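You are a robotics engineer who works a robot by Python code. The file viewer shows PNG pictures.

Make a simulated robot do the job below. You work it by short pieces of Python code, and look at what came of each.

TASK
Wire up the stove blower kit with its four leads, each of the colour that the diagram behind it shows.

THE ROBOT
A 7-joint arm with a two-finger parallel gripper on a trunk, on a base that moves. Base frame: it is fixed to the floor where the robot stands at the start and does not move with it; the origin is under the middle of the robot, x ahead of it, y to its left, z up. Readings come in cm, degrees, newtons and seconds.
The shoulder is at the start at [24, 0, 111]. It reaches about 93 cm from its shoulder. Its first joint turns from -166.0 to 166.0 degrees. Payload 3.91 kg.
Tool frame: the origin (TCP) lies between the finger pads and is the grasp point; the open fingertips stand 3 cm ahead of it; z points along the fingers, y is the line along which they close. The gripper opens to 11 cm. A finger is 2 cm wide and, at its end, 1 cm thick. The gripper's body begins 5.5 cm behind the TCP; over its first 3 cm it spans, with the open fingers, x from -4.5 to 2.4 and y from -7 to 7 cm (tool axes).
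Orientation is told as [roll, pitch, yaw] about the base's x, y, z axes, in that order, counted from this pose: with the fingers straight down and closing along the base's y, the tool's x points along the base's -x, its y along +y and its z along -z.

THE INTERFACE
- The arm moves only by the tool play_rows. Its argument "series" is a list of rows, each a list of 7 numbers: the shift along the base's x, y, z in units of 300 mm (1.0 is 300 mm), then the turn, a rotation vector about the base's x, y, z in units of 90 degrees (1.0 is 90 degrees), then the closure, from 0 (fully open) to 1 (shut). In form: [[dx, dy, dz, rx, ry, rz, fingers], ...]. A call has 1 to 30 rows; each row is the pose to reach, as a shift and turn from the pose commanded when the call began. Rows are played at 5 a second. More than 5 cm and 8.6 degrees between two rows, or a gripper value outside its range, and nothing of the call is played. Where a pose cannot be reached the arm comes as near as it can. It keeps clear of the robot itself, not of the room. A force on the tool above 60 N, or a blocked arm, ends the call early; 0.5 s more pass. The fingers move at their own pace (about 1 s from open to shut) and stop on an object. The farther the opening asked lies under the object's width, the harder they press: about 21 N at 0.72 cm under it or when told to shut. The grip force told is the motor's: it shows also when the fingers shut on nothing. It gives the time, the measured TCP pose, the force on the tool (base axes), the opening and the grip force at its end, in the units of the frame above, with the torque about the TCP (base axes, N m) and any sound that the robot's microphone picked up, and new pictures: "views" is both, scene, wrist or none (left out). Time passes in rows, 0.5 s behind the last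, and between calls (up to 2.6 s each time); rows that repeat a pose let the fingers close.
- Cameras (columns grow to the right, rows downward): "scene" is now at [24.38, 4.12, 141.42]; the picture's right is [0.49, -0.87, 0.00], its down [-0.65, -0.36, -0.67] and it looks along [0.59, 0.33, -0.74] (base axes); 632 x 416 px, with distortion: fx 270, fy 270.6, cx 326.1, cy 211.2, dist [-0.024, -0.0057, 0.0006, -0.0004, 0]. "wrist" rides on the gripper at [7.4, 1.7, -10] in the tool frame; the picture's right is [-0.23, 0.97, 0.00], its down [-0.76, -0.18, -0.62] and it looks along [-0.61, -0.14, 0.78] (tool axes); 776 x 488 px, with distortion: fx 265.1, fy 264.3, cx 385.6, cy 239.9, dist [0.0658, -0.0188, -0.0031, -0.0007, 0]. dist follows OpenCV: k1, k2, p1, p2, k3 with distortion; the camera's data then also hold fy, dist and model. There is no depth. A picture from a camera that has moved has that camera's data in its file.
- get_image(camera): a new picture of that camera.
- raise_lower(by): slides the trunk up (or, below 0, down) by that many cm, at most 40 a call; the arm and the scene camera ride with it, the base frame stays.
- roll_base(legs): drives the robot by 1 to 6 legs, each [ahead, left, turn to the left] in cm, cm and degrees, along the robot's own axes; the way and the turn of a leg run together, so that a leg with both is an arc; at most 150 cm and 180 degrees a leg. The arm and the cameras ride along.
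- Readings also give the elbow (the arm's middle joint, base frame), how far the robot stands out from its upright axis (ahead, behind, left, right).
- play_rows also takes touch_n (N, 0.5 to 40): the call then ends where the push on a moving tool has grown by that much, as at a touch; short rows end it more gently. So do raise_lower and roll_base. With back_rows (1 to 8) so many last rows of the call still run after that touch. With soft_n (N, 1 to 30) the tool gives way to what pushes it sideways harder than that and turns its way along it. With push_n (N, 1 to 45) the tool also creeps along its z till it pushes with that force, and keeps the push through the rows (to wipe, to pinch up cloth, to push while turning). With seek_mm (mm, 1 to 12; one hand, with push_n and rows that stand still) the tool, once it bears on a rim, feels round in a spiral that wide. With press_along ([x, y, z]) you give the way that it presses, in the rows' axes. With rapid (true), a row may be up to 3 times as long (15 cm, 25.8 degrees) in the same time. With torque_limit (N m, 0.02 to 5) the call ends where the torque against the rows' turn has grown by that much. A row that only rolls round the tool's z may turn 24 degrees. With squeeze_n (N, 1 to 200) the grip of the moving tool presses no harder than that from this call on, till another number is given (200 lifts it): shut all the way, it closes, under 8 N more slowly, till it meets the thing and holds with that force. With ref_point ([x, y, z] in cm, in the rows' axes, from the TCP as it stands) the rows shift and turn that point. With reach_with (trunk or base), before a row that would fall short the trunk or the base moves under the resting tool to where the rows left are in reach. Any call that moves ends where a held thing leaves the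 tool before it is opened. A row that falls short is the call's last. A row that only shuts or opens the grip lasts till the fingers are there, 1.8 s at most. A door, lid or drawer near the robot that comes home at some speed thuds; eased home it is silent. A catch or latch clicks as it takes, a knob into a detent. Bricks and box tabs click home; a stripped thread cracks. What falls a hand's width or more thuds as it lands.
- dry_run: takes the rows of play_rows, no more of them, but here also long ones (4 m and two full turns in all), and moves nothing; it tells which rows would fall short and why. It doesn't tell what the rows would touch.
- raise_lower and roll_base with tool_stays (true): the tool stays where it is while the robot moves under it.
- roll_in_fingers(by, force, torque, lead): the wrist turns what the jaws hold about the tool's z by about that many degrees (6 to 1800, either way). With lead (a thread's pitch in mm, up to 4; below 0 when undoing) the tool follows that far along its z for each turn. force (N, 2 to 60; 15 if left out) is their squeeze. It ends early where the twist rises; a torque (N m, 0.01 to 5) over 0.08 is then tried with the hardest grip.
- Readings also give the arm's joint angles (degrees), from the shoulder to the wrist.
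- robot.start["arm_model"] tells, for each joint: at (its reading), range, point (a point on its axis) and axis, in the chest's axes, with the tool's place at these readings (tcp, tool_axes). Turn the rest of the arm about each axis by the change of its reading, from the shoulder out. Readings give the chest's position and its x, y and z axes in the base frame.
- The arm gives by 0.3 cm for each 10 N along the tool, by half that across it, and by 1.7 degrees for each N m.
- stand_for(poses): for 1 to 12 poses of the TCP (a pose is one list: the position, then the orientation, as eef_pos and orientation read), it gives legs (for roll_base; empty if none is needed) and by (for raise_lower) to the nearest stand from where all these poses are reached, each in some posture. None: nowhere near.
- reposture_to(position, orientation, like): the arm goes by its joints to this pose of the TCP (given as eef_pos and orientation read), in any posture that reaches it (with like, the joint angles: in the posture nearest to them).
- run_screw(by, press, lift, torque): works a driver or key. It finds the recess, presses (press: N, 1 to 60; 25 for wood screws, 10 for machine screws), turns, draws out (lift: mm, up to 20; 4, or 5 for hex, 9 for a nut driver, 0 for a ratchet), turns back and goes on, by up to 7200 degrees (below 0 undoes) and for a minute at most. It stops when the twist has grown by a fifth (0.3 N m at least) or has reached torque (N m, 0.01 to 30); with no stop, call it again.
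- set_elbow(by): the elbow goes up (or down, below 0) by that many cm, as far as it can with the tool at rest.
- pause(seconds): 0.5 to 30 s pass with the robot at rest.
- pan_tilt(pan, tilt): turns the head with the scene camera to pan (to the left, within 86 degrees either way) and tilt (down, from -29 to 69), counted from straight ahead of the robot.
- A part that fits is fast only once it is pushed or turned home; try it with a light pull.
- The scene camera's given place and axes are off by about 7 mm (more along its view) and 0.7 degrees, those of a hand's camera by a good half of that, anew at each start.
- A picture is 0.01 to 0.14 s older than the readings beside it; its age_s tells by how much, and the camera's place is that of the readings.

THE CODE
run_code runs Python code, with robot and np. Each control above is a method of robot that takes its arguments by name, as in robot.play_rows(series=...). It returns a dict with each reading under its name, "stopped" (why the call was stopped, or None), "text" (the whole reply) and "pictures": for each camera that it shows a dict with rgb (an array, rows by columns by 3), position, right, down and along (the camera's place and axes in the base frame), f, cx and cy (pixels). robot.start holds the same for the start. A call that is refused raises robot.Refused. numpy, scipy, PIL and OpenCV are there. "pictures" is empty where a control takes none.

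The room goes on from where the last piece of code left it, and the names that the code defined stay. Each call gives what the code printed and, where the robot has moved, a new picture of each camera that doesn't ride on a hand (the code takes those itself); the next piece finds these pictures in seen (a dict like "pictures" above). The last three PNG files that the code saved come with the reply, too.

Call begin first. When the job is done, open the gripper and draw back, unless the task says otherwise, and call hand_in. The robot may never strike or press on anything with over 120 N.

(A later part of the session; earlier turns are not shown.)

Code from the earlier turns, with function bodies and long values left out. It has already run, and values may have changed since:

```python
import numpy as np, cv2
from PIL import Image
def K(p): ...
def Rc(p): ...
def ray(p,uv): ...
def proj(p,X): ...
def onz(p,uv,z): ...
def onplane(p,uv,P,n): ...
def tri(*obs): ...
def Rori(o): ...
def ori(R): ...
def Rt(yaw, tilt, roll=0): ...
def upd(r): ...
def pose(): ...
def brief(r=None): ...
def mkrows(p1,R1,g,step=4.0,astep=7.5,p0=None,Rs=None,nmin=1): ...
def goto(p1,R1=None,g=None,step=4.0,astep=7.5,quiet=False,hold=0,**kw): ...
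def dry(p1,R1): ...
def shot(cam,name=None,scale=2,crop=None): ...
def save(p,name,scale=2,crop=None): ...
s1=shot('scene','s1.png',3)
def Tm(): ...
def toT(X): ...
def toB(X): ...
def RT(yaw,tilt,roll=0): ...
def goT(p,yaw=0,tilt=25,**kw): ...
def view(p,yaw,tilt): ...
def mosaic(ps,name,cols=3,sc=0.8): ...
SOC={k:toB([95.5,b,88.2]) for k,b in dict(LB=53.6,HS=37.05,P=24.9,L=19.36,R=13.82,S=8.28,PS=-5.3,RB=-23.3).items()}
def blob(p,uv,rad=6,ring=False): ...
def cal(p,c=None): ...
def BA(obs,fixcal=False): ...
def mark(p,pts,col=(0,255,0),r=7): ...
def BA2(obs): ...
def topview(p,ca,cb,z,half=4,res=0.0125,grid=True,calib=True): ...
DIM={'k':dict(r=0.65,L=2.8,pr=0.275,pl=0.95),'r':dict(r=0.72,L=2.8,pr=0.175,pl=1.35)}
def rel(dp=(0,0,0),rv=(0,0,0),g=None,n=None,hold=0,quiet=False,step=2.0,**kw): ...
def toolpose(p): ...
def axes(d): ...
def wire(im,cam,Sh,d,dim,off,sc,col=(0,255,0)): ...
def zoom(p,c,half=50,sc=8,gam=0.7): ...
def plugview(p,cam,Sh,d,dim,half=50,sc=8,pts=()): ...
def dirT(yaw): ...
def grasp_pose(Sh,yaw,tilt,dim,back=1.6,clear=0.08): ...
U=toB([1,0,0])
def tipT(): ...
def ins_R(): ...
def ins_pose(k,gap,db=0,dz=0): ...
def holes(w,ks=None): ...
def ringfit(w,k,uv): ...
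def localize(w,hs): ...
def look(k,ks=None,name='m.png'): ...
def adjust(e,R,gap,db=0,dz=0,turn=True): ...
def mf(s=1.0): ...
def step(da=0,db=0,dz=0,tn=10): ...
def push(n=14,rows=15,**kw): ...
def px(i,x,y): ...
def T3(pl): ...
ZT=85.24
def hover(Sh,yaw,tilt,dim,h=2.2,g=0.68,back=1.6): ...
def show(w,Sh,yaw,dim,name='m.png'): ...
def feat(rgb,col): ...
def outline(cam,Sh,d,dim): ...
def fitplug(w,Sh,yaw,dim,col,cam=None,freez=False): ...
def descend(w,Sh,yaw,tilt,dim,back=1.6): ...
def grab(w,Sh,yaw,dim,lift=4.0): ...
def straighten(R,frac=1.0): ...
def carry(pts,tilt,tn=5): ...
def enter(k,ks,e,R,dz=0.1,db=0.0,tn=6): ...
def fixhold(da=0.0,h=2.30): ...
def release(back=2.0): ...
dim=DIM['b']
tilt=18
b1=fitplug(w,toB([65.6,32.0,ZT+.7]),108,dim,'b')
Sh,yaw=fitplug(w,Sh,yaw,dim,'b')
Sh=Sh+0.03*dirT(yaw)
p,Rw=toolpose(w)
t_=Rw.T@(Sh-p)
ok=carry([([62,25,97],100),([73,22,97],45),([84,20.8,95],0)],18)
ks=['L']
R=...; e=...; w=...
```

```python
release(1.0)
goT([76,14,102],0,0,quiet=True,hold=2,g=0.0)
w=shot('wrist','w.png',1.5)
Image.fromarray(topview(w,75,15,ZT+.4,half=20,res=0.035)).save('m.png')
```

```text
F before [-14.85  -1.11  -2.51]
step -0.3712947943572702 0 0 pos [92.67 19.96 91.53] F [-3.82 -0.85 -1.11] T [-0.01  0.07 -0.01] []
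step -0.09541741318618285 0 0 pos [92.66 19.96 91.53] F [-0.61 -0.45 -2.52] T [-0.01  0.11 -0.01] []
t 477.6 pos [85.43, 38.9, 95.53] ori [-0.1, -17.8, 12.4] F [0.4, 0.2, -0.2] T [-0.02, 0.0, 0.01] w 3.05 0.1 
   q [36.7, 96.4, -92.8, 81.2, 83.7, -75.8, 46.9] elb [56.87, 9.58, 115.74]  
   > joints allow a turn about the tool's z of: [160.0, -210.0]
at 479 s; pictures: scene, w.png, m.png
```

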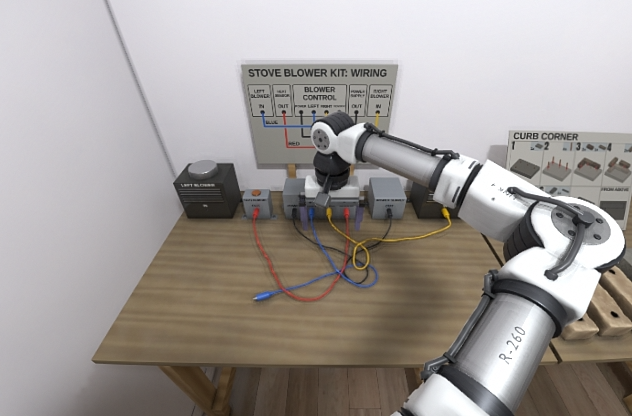

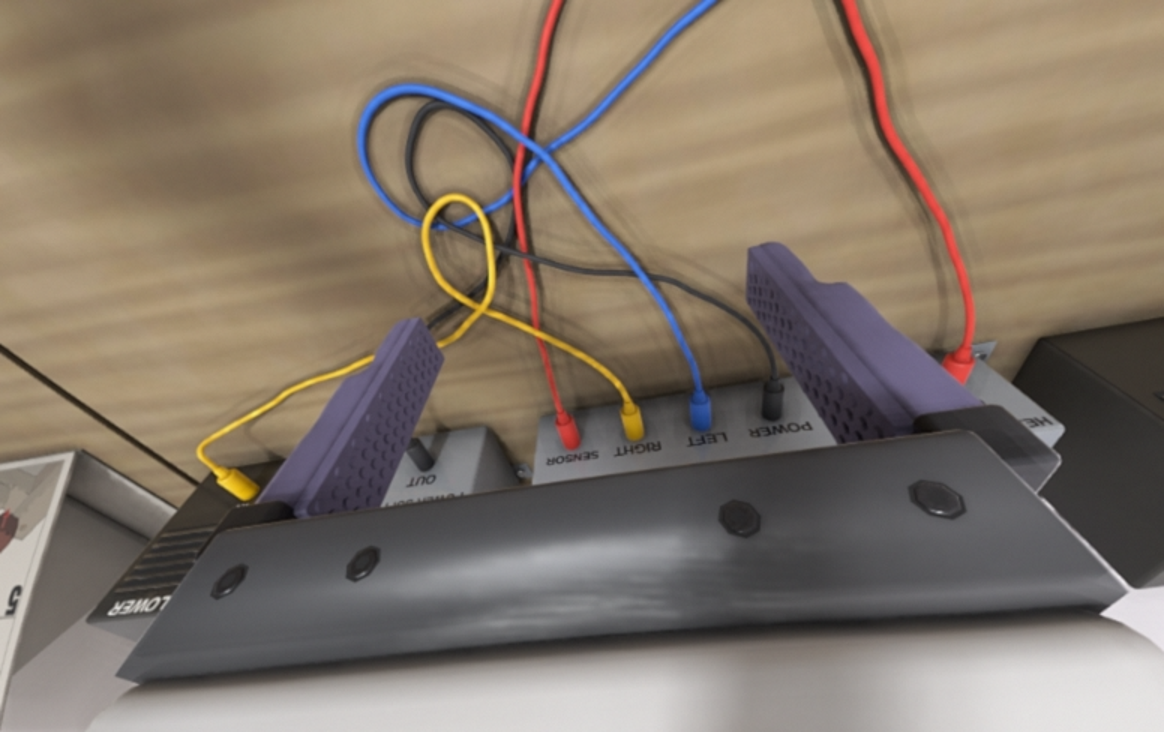

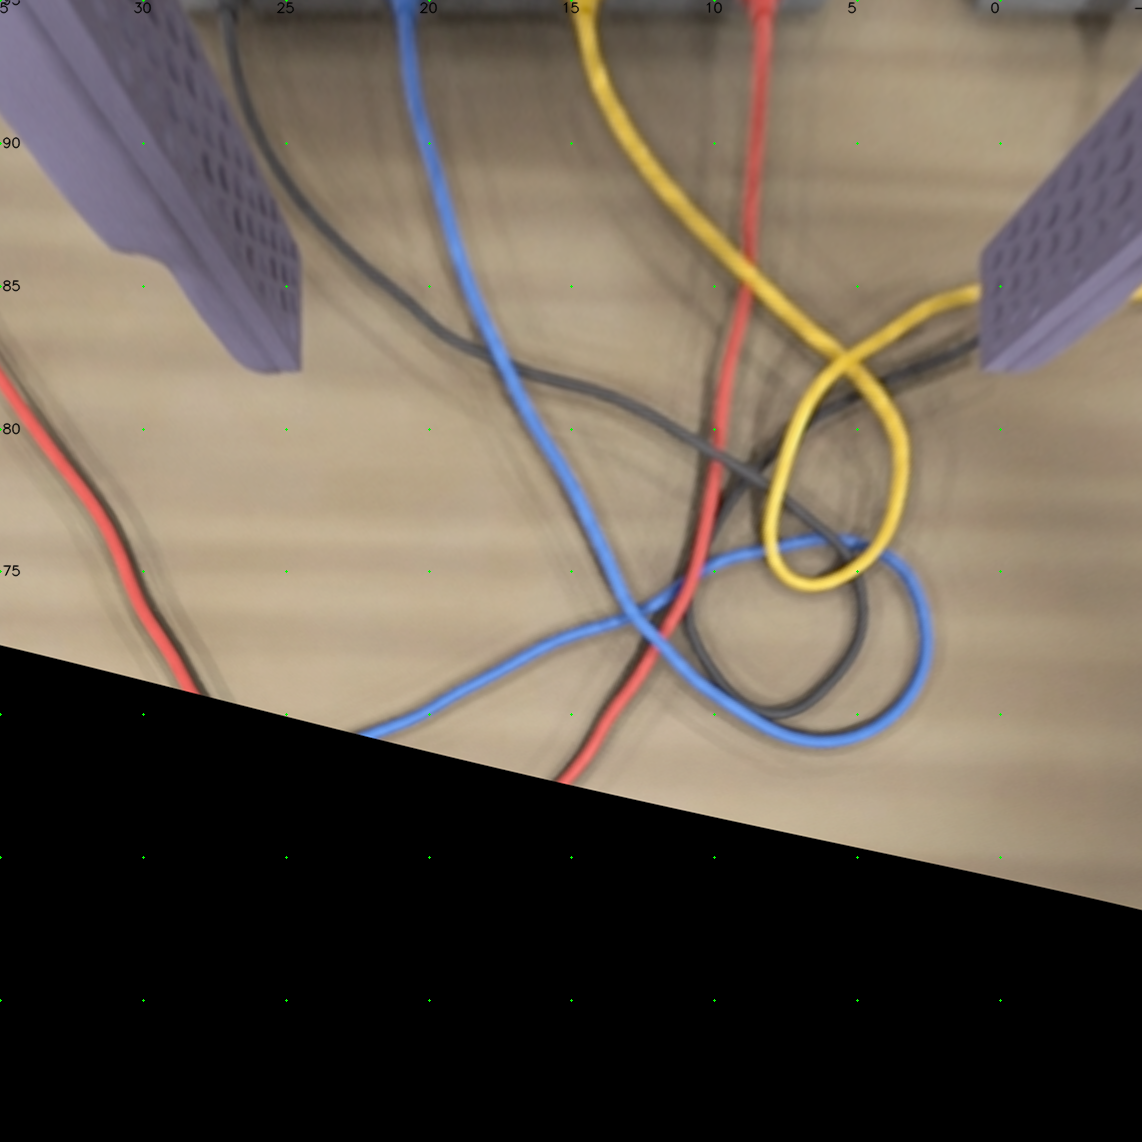

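```python
dim=DIM['b']; tilt=25
goT([70,24,100],60,15,quiet=True,g=0.68)
Sh,yaw=b1
w=hover(Sh,yaw,tilt,dim,h=2.5)
Sh,yaw=fitplug(w,Sh,yaw,dim,'b'); Sh=Sh+0.05*dirT(yaw); show(w,Sh,yaw,dim,'m0.png'); save(w,'w.png',1.5)
```

```text
t 486.1 pos [58.85, 42.89, 90.41] ori [0.3, -24.8, 123.6] F [0.2, 1.1, -0.6] T [0.0, 0.0, -0.02] w 3.52 0.0 
   q [50.5, 78.0, -86.9, 116.4, 98.4, -80.8, -45.7] elb [52.85, 1.48, 104.44]  
   > mean force: [0.02, 0.09, -0.48]
   > joints allow a turn about the tool's z of: [240.0, -120.0]
fit [65.33 31.96 85.94] yaw 110.9 rms 0.56 bias -0.86
at 486 s; pictures: scene, m.png, m0.png, w.png
```

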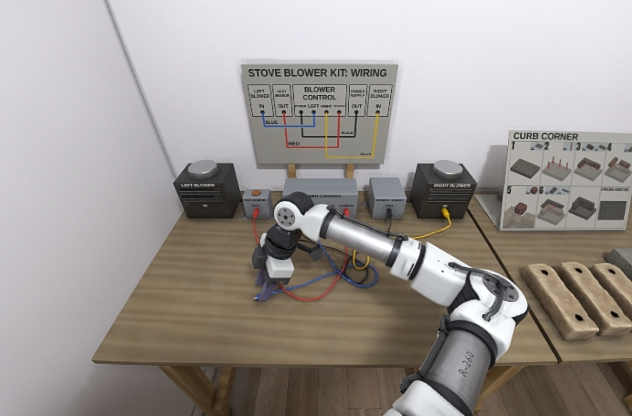

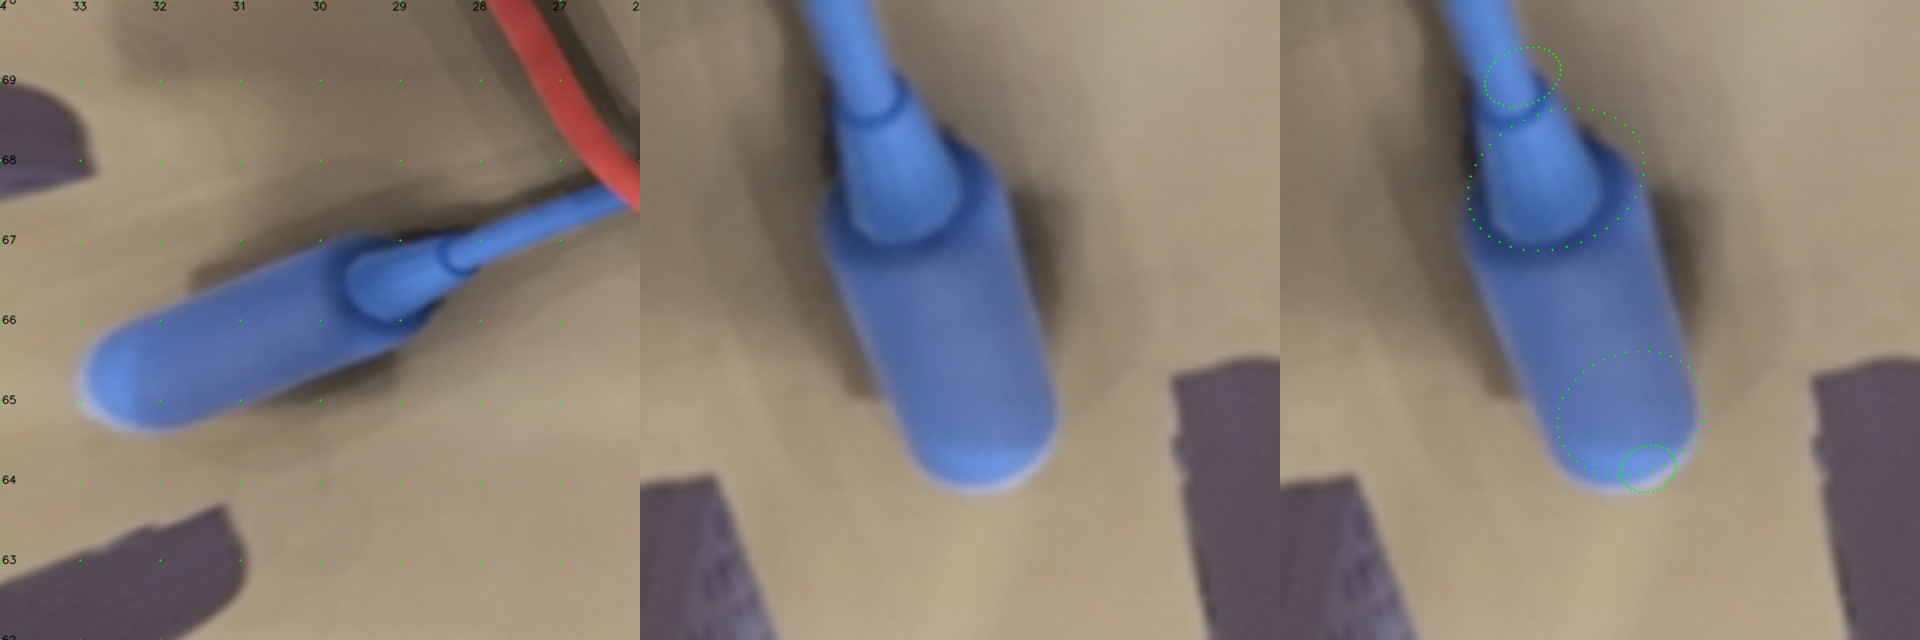

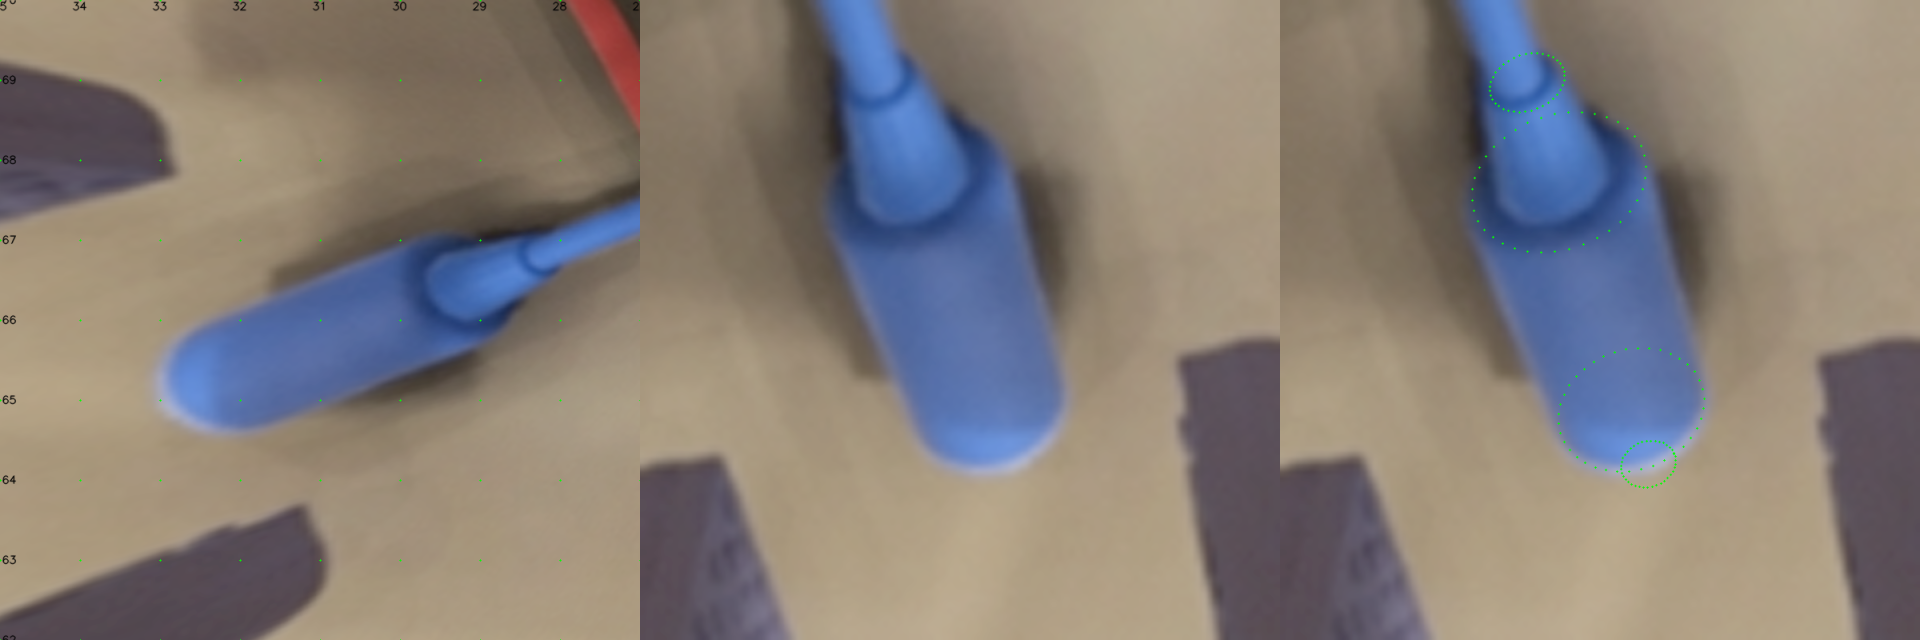

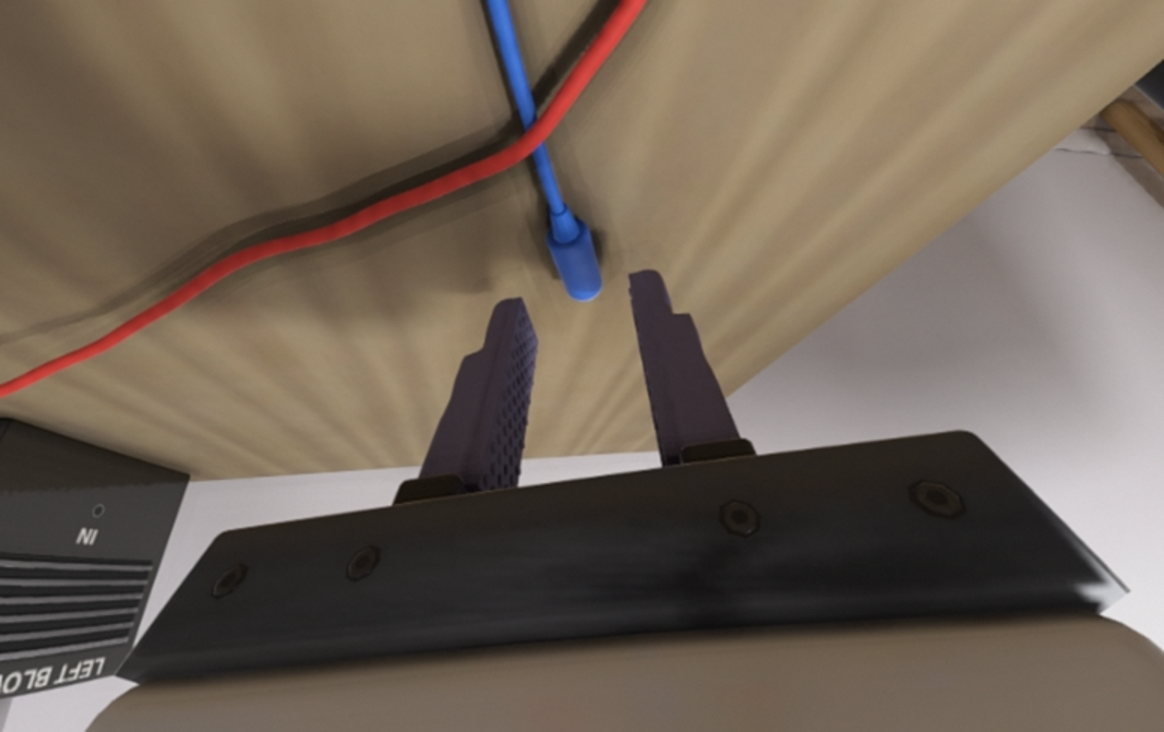

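```python
r=upd(robot.set_elbow(by=6)); w=shot('wrist'); Sh,yaw=fitplug(w,Sh,yaw,dim,'b'); Sh=Sh+0.05*dirT(yaw)
w=descend(w,Sh,yaw,tilt,dim)
Sh,yaw=fitplug(w,Sh,yaw,dim,'b'); Sh=Sh+0.05*dirT(yaw); show(w,Sh,yaw,dim,'m1.png')
p,Rw=toolpose(w); t_=Rw.T@(Sh-p); print(t_)
if abs(t_[1]-0.31)<0.5 and p[2]<88.35 and abs(t_[0]+1.3)<0.35: wg,wl=grab(w,Sh,yaw,dim,lift=1.5)
for p_,y_ in [([56,28,89.8],140),([49,18,89.8],170),([48,8,89.8],185)]: dry(toB(p_),RT(y_,25))
```

```text
fit [65.34 31.96 85.94] yaw 110.9 rms 0.55 bias -0.87
shift [-0.12 -0.01 -1.78] turn [ 0.39 -0.23 -0.55]
t 490.9 pos [58.6, 43.04, 88.12] ori [-0.3, -25.0, 123.3] F [0.0, 0.4, 0.3] T [0.01, -0.02, -0.02] w 3.52 0.1 
   q [51.1, 84.0, -95.3, 116.6, 100.3, -70.0, -47.5] elb [53.24, 1.14, 108.25] STOP: stopped in row 10: the force on the tool changed by as much as was asked; the commanded pose now lies on the row's line, as far along as the tool got
   > joints allow a turn about the tool's z of: [250.0, -120.0]
   > stopped in row 10: the force on the tool changed by as much as was asked; the commanded pose now lies on the row's line, as far along as the tool got
tool [66.45 29.79 88.05] reading [66.38 29.66 88.12] wanted [66.47 29.86 88.14]
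fit [65.45 31.61 85.94] yaw 111.8 rms 0.42 bias -0.61
[-1.01  0.3   2.8 ]
in tool [-1.01  0.3   2.8 ] [-0.91  0.02  0.42]
t 494.1 pos [58.68, 43.05, 88.13] ori [-0.4, -25.1, 123.2] F [-1.2, 0.8, 0.0] T [0.02, -0.03, 0.01] w 1.34 20.9 
   q [51.3, 84.0, -95.3, 116.7, 100.3, -70.1, -47.7] elb [53.08, 1.05, 108.24]  
   > mean force: [0.0, -0.21, -0.13]
   > joints allow a turn about the tool's z of: [250.0, -120.0]
t 495.0 pos [58.7, 42.92, 89.73] ori [-0.4, -25.1, 123.2] F [-0.1, -0.3, -0.4] T [0.0, 0.02, -0.05] w 1.34 21.2 
   q [51.2, 84.8, -93.4, 116.9, 101.7, -71.3, -47.1] elb [53.05, 0.88, 109.12]  
   > mean force: [0.05, 0.29, -0.16]
   > joints allow a turn about the tool's z of: [240.0, -120.0]
every row is in reach
every row is in reach
every row is in reach
at 495 s; pictures: scene, m1.png, m.png
```

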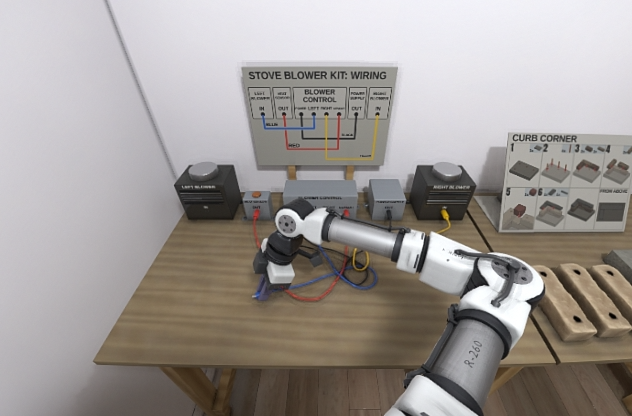

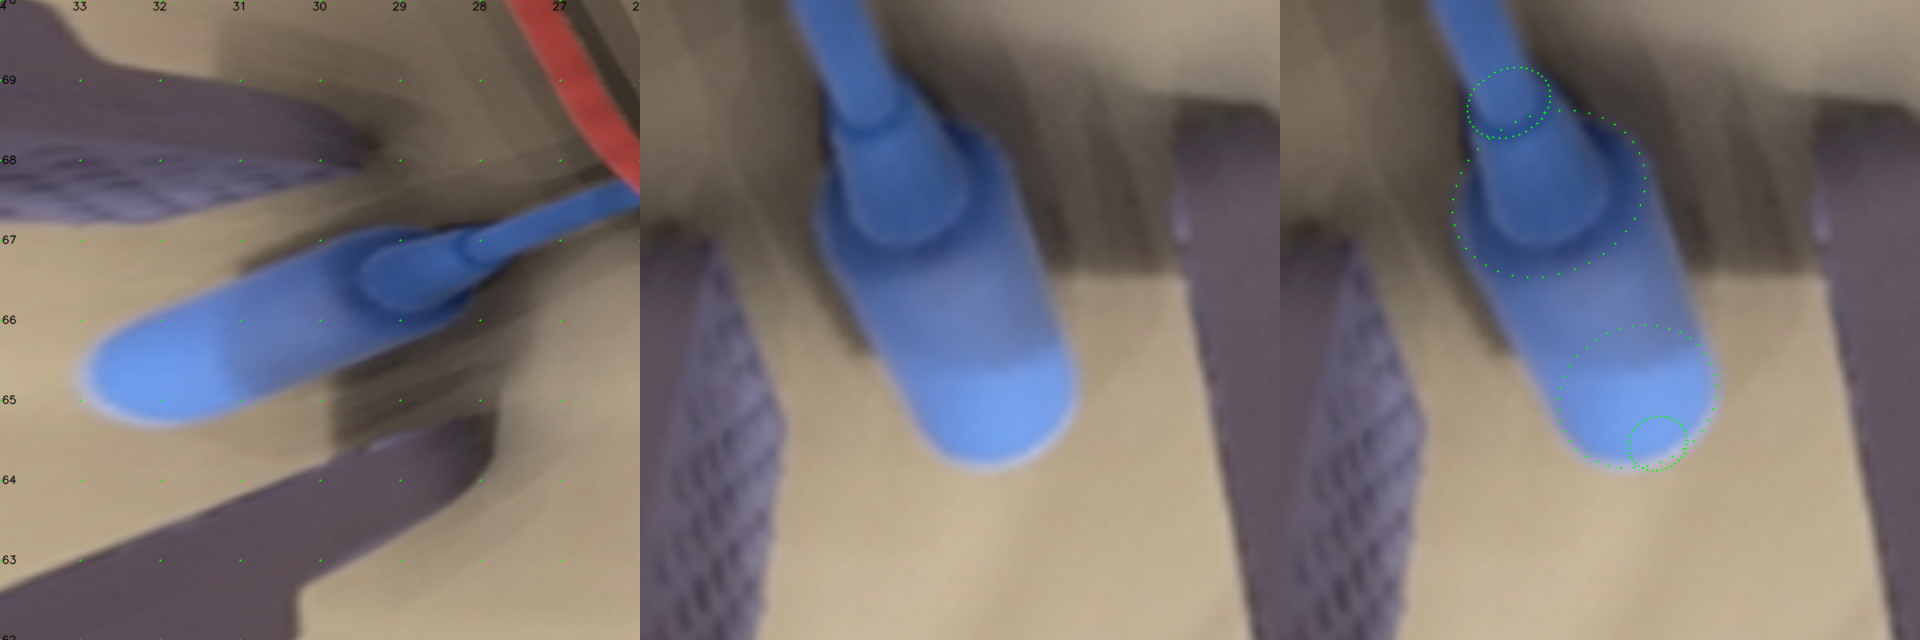

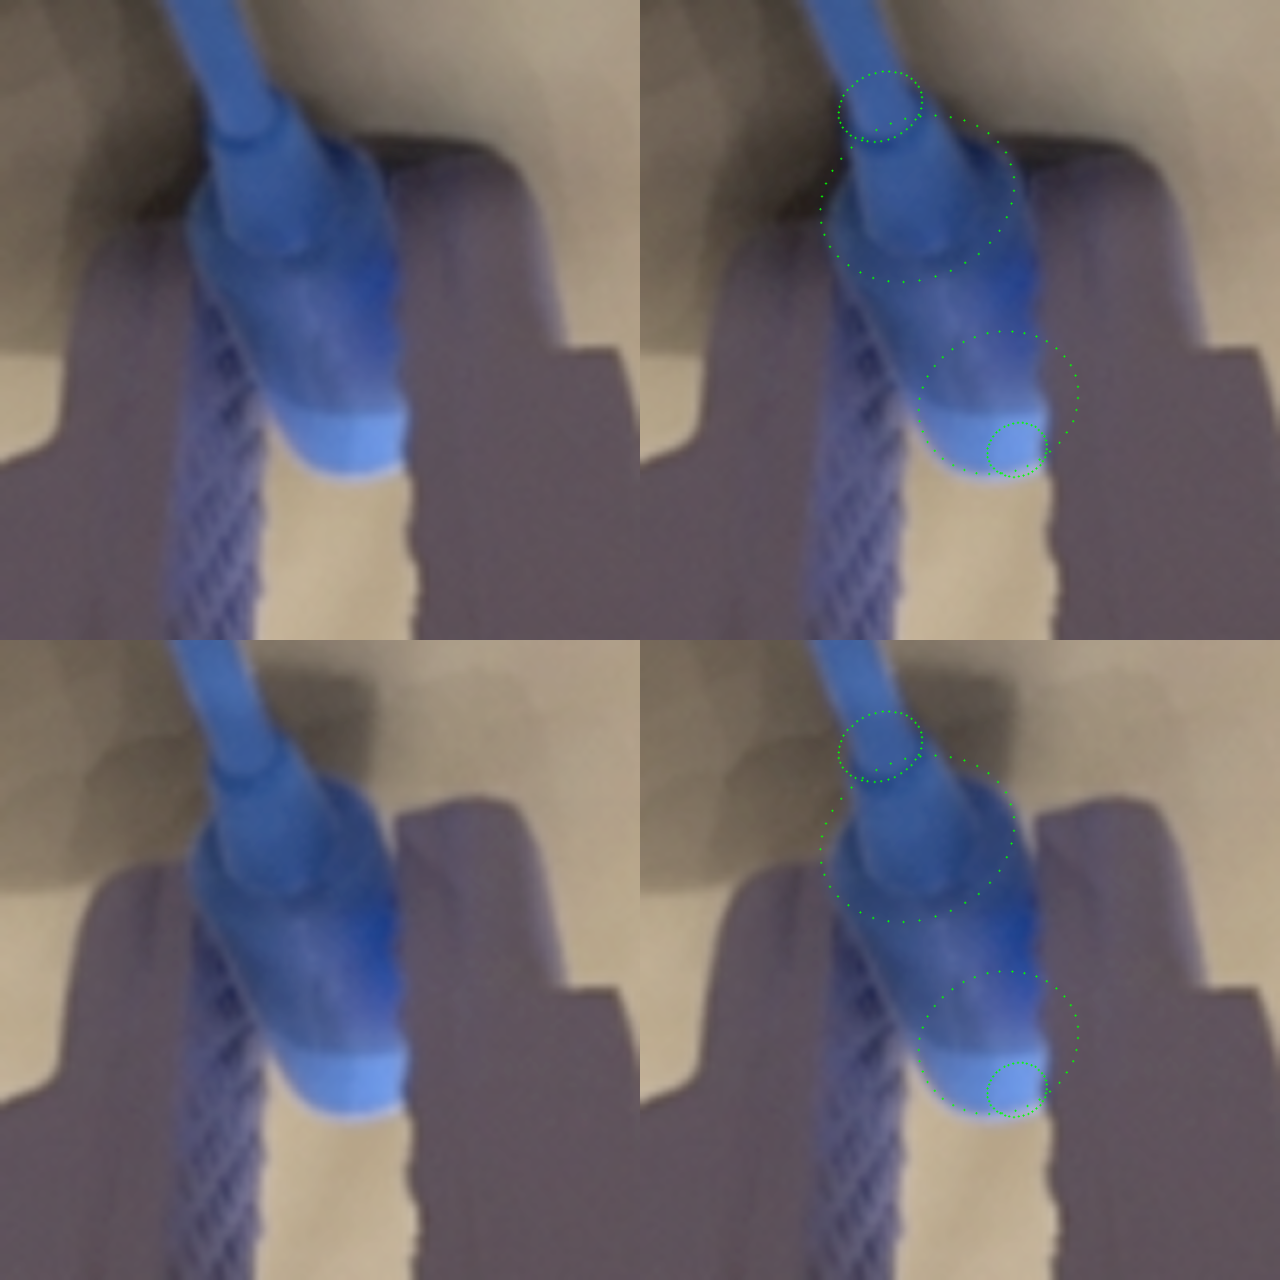

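```python
fixhold(0.05,2.27)
ok=carry([([57,28,89.8],140),([51,18,89.8],170),([49,7,89.8],185)],25,tn=4); brief()
sc=shot('scene'); save(sc,'s.png',5,(200,170,460,380))
```

```text
hold [-1.24  0.27  3.09]
t 509.8 pos [46.47, 17.15, 89.82] ori [0.0, -25.1, -162.5] F [0.6, -0.9, -0.4] T [0.03, 0.0, 0.0] w 1.34 21.3 
   q [82.8, 89.3, -99.7, 138.0, 102.0, -99.7, -127.9] elb [38.68, -12.34, 112.59]  
   > joints allow a turn about the tool's z of: [190.0, -40.0]
at 510 s; pictures: scene, s.png
```

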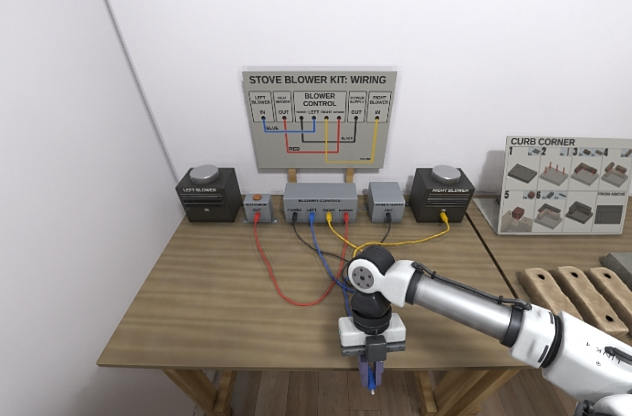

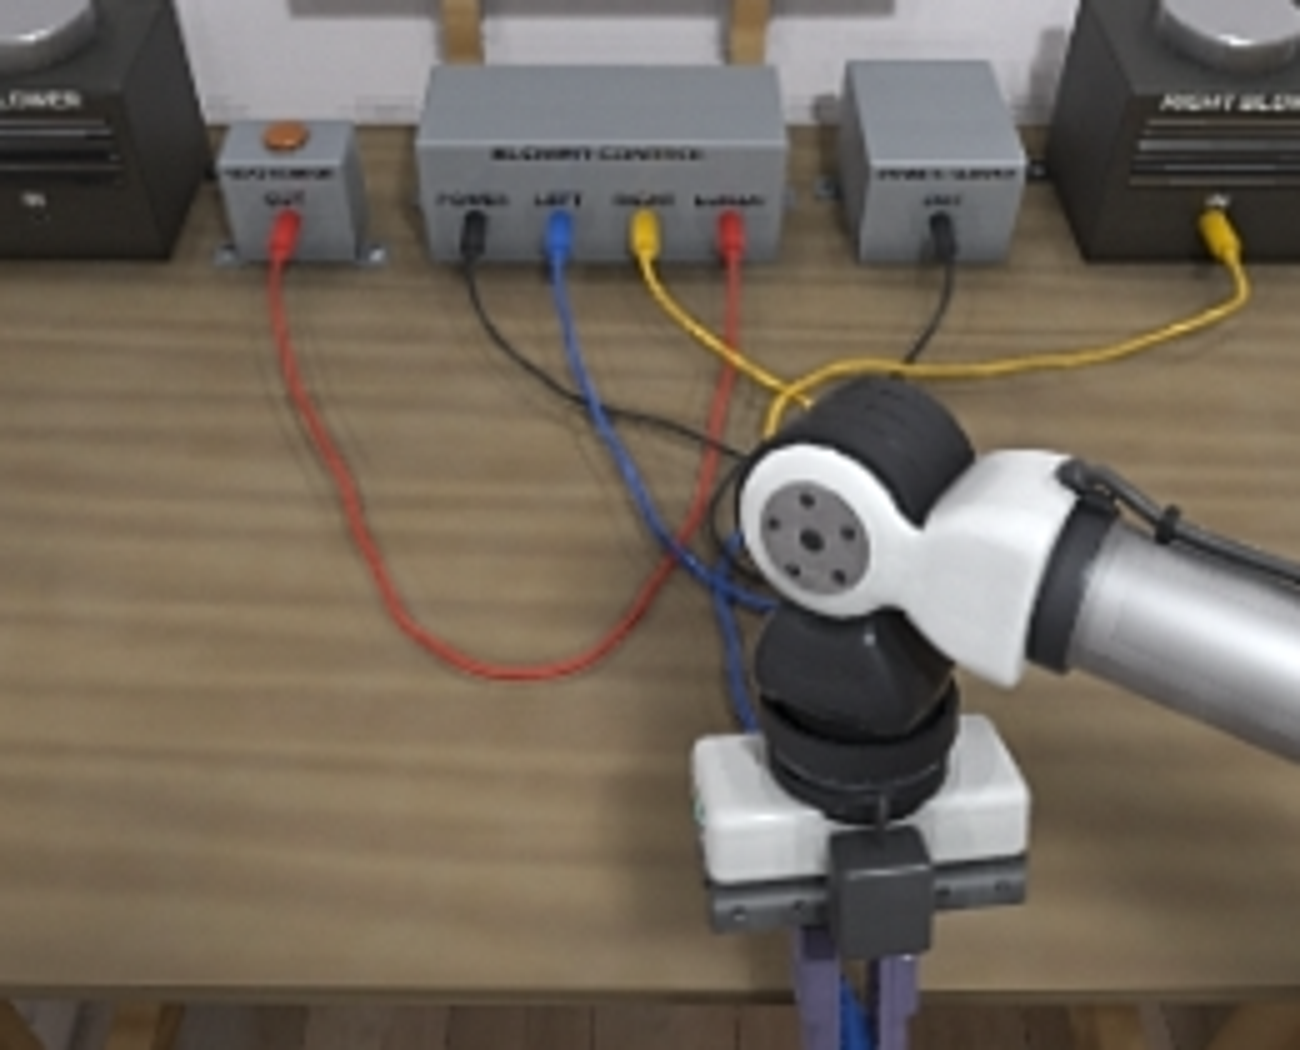

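```python
ok=carry([([50,14,101],170),([56,30,103],130)],20,tn=4); brief()
sc=shot('scene'); save(sc,'s.png',5,(200,170,460,380))
```

```text
t 523.0 pos [48.33, 41.06, 103.1] ori [0.0, -19.8, 142.6] F [-0.4, -0.1, 0.3] T [0.0, 0.0, 0.0] w 1.34 21.1 
   q [53.4, 107.2, -82.1, 130.9, 124.3, -72.5, -54.7] elb [50.94, 0.72, 124.84]  
   > joints allow a turn about the tool's z of: [230.0, -130.0]
at 523 s; pictures: scene, s.png
```

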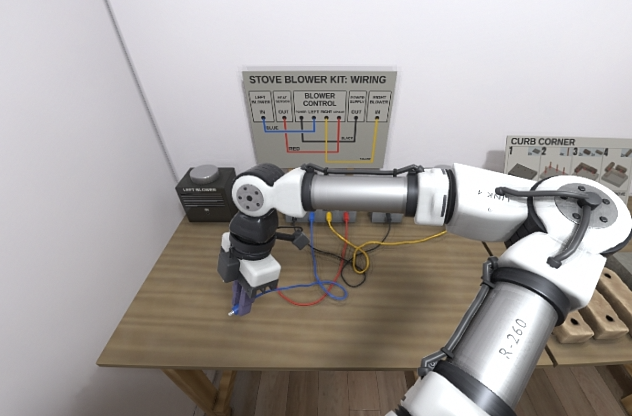

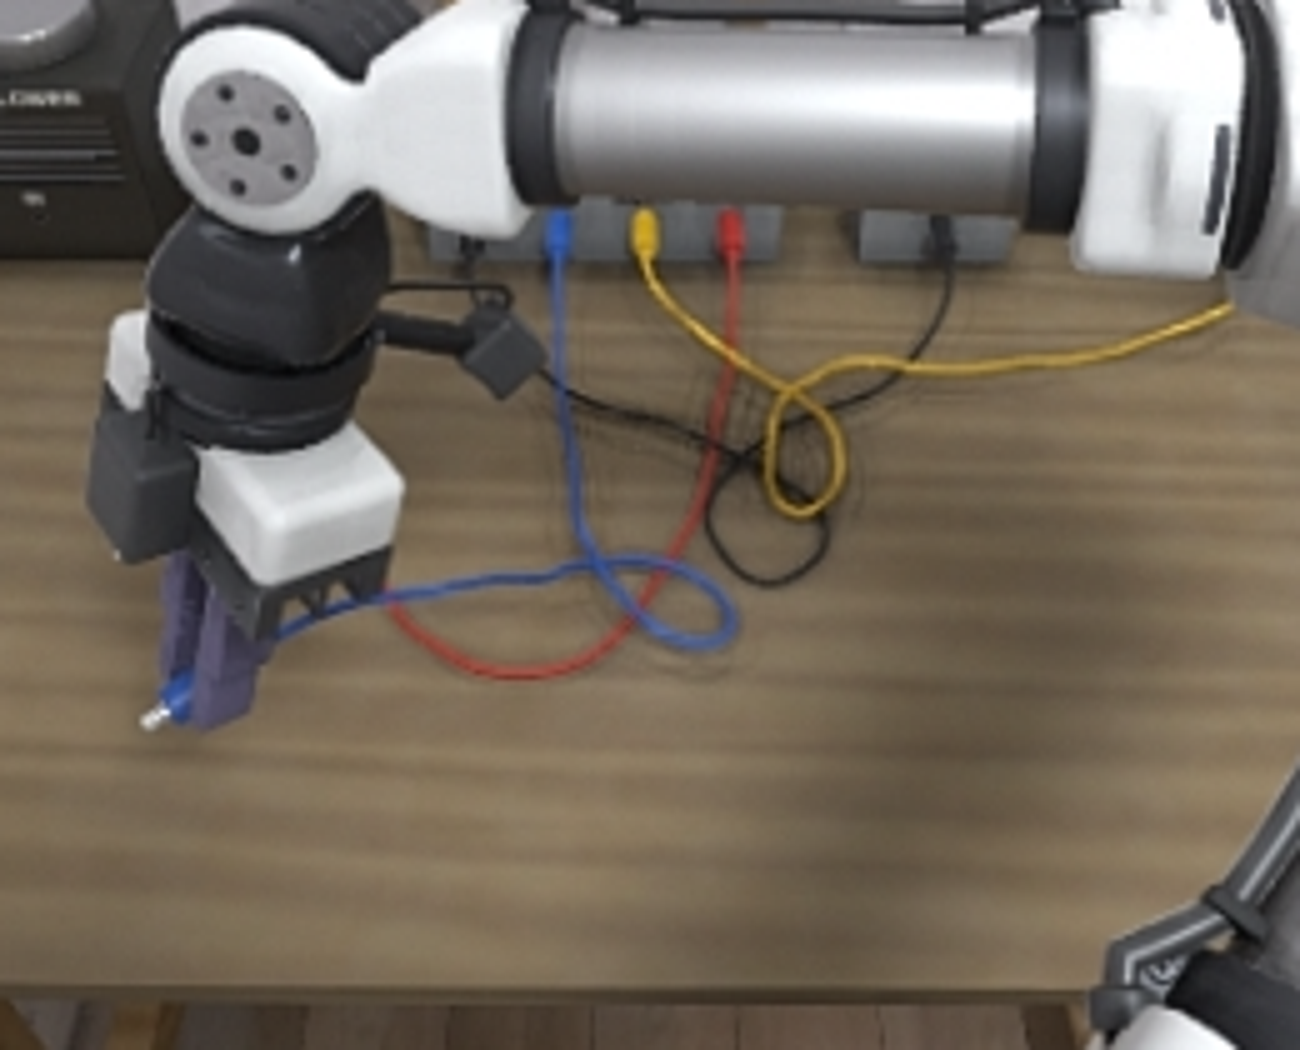

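```python
for uv in [(295,0),(400,270),(505,525)]: print(toT(onplane(s1,np.array(uv)/3,toB([110.3,0,0]),U)))
P,R=ins_pose('LB',3.0,0.7,-0.3); print(toT(P))
ok=carry([([66,38,99],65),([76,44,96],0)],22,tn=4); brief()
dry(ins_pose('LB',-1.2)[0],R)
sc=shot('scene','s.png',2)
```

```text
[110.3   70.95 141.78]
[110.3   71.18 120.54]
[110.3   71.47  91.88]
[88.42 53.88 91.09]
t 534.6 pos [64.84, 58.81, 96.03] ori [0.0, -22.2, 12.4] F [0.1, 1.2, -0.3] T [-0.01, -0.02, 0.01] w 1.34 20.9 
   q [15.8, 107.3, -102.7, 102.4, 81.7, -73.1, 90.1] elb [57.28, 22.29, 123.58]  
   > joints allow a turn about the tool's z of: [80.0, -260.0]
every row is in reach
at 535 s; pictures: scene, s.png
```

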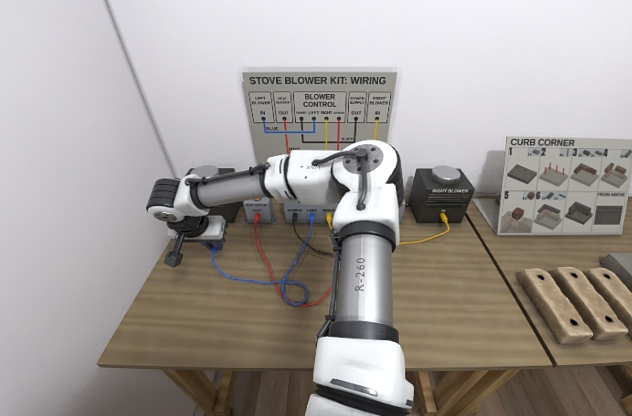

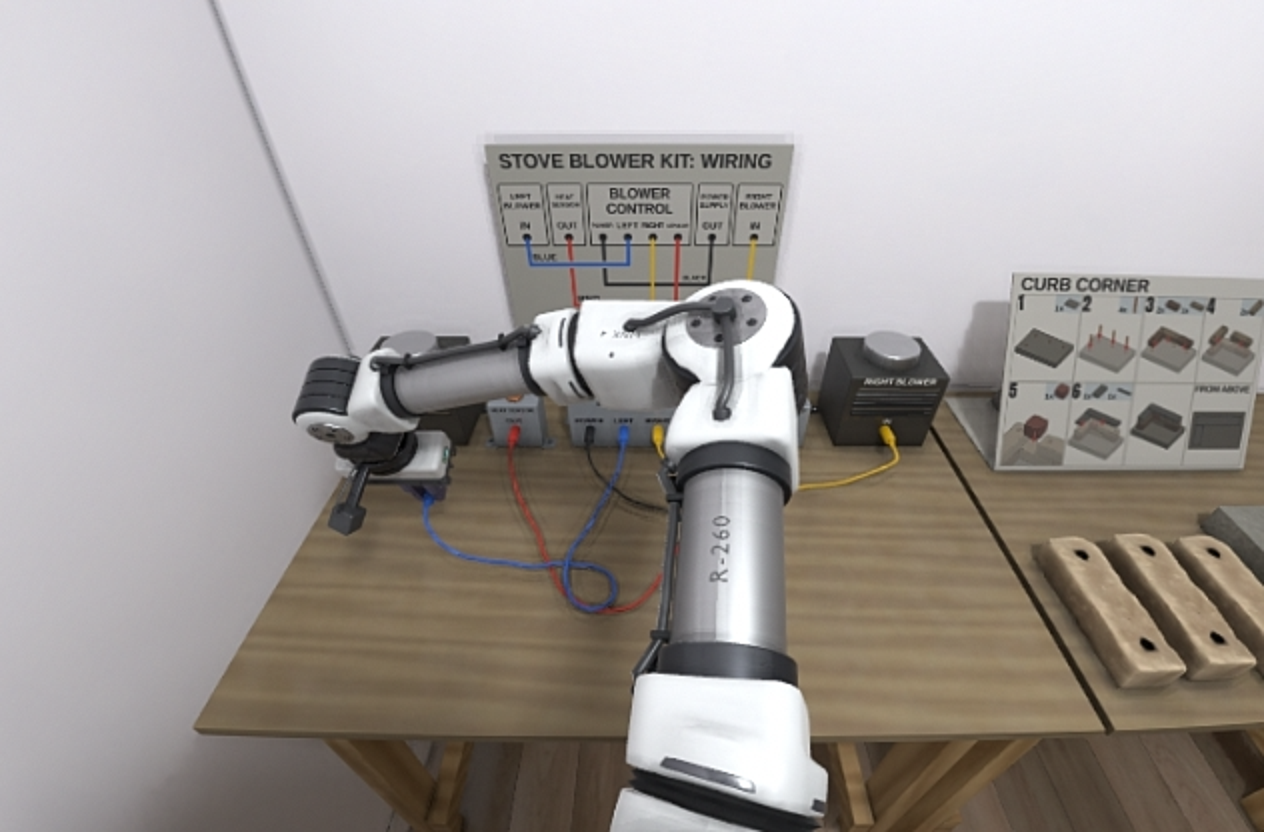

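```python
ok=carry([([84,53,93],0)],25,tn=4)
ks=['LB']
if ok:
    goto(P,R,step=1.0,astep=4,hold=3,touch_n=5)
    w,e,R=look('LB',ks=ks,name='m0.png')
    adjust(e,R,1.3,0.6,-0.45)
    w,e,R=look('LB',ks=ks)
```

```text
t 543.1 pos [75.01, 71.08, 90.93] ori [-0.2, -25.4, 12.5] F [-0.2, 0.1, -0.5] T [0.01, 0.01, 0.01] w 1.34 21.0 
   q [-6.5, 95.4, -106.8, 60.0, 78.7, -69.1, 72.1] elb [55.24, 35.43, 116.03]  
   > mean force: [0.13, -0.06, -0.3]
   > joints allow a turn about the tool's z of: [100.0, -240.0]
holes [] corr [0. 0. 0. 0. 0. 0.] res []
tip-socket (a,b,z) [-3.1   0.55 -0.31] plug yaw,pitch [0.21 0.27]
holes [] corr [0. 0. 0. 0. 0. 0.] res []
tip-socket (a,b,z) [-1.36  0.63 -0.34] plug yaw,pitch [-0.26  0.25]
at 545 s; pictures: scene, m0.png, m.png
```

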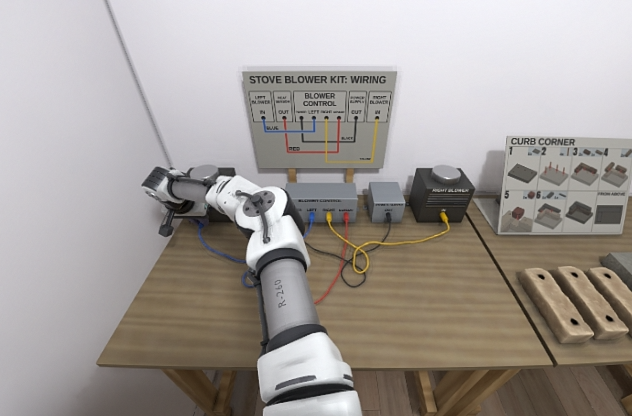

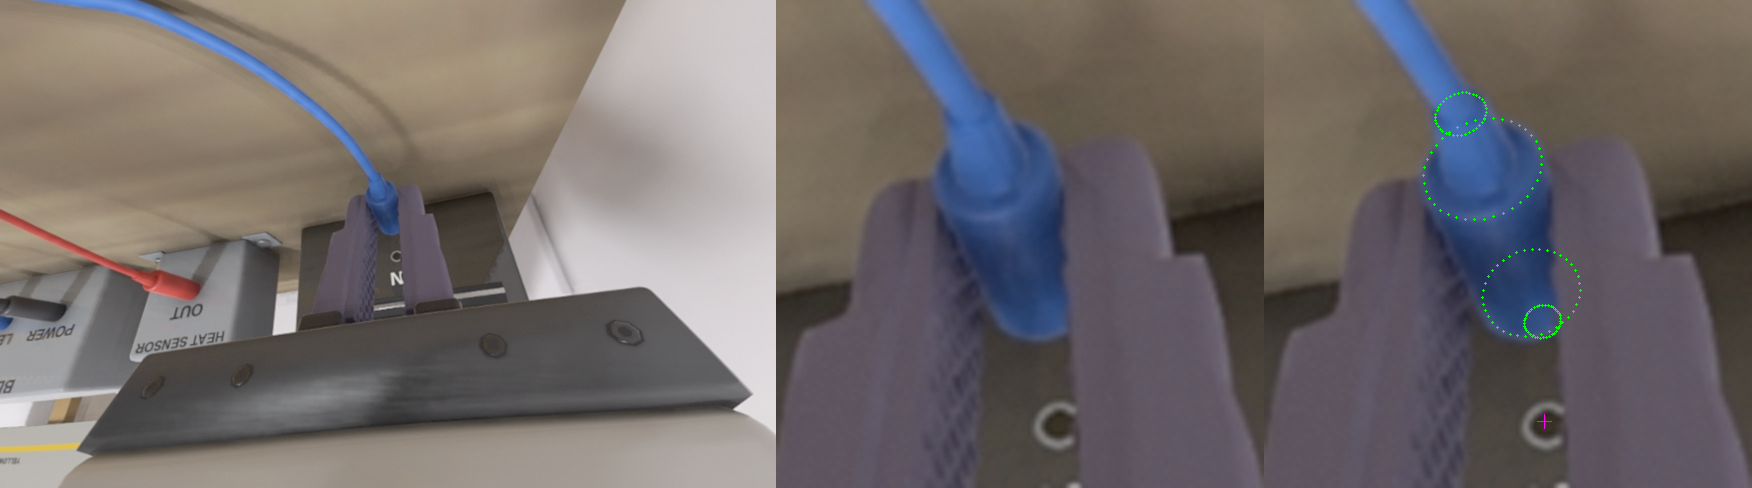

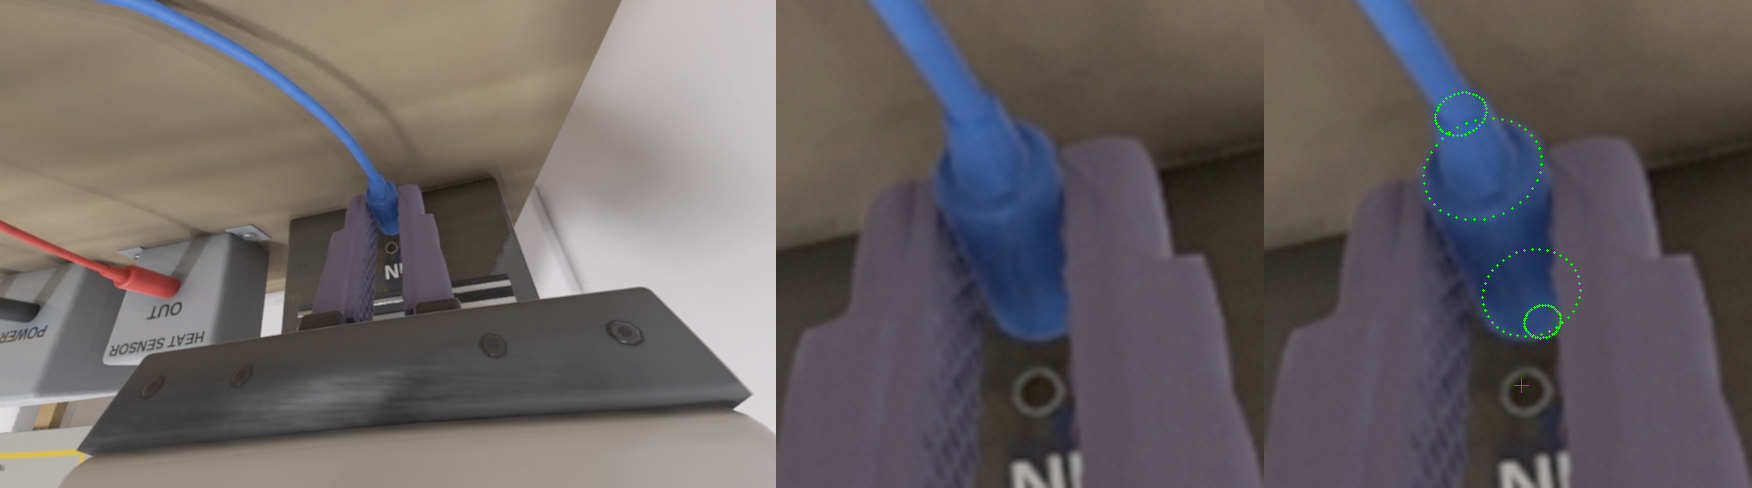

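```python
fixhold(0.08,2.27)
uv=ringfit(w,'LB',proj(cal(w),SOC['LB'])[0]); print(uv,proj(cal(w),SOC['LB'])[0])
q,p,R=localize(w,{'LB':uv}); e=toT(p+R@tipT()-SOC['LB']); print(e)
adjust(e,R,0.5,0.02,-0.03)
w,e,R=look('LB',ks=['RB'],name='m0.png')
r=rel(U*1.4,n=16,touch_n=6)
print(mf(0.6))
w,e,R=look('LB',ks=['RB'])
```

```text
hold [-1.31  0.31  3.12]
[391.08 247.5 ] [390.08 246.  ]
holes ['LB'] corr [-0.06 -0.09  0.    0.02 -0.01  0.  ] res [-0.02 -0.04]
[-1.33  0.58 -0.44]
holes [] corr [0. 0. 0. 0. 0. 0.] res []
tip-socket (a,b,z) [-0.44 -0.02 -0.04] plug yaw,pitch [ 0.32 -0.4 ]
t 548.8 pos [78.53, 71.57, 91.55] ori [-0.4, -24.7, 12.6] F [-0.7, -1.0, 2.0] T [0.01, -0.04, 0.01] w 1.33 20.7 
   q [-10.0, 93.6, -105.8, 47.9, 81.1, -68.6, 63.0] elb [54.42, 37.46, 114.95] STOP: stopped in row 13: the force on the tool changed by as much as was asked; the commanded pose now lies on the row's line, as far along as the tool got
   > joints allow a turn about the tool's z of: [110.0, -230.0]
   > stopped in row 13: the force on the tool changed by as much as was asked; the commanded pose now lies on the row's line, as far along as the tool got
[-0.67 -0.25  1.87]
holes [] corr [0. 0. 0. 0. 0. 0.] res []
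tip-socket (a,b,z) [ 0.43  0.07 -0.04] plug yaw,pitch [ 0.22 -0.36]
at 549 s; pictures: scene, m0.png, m.png
```

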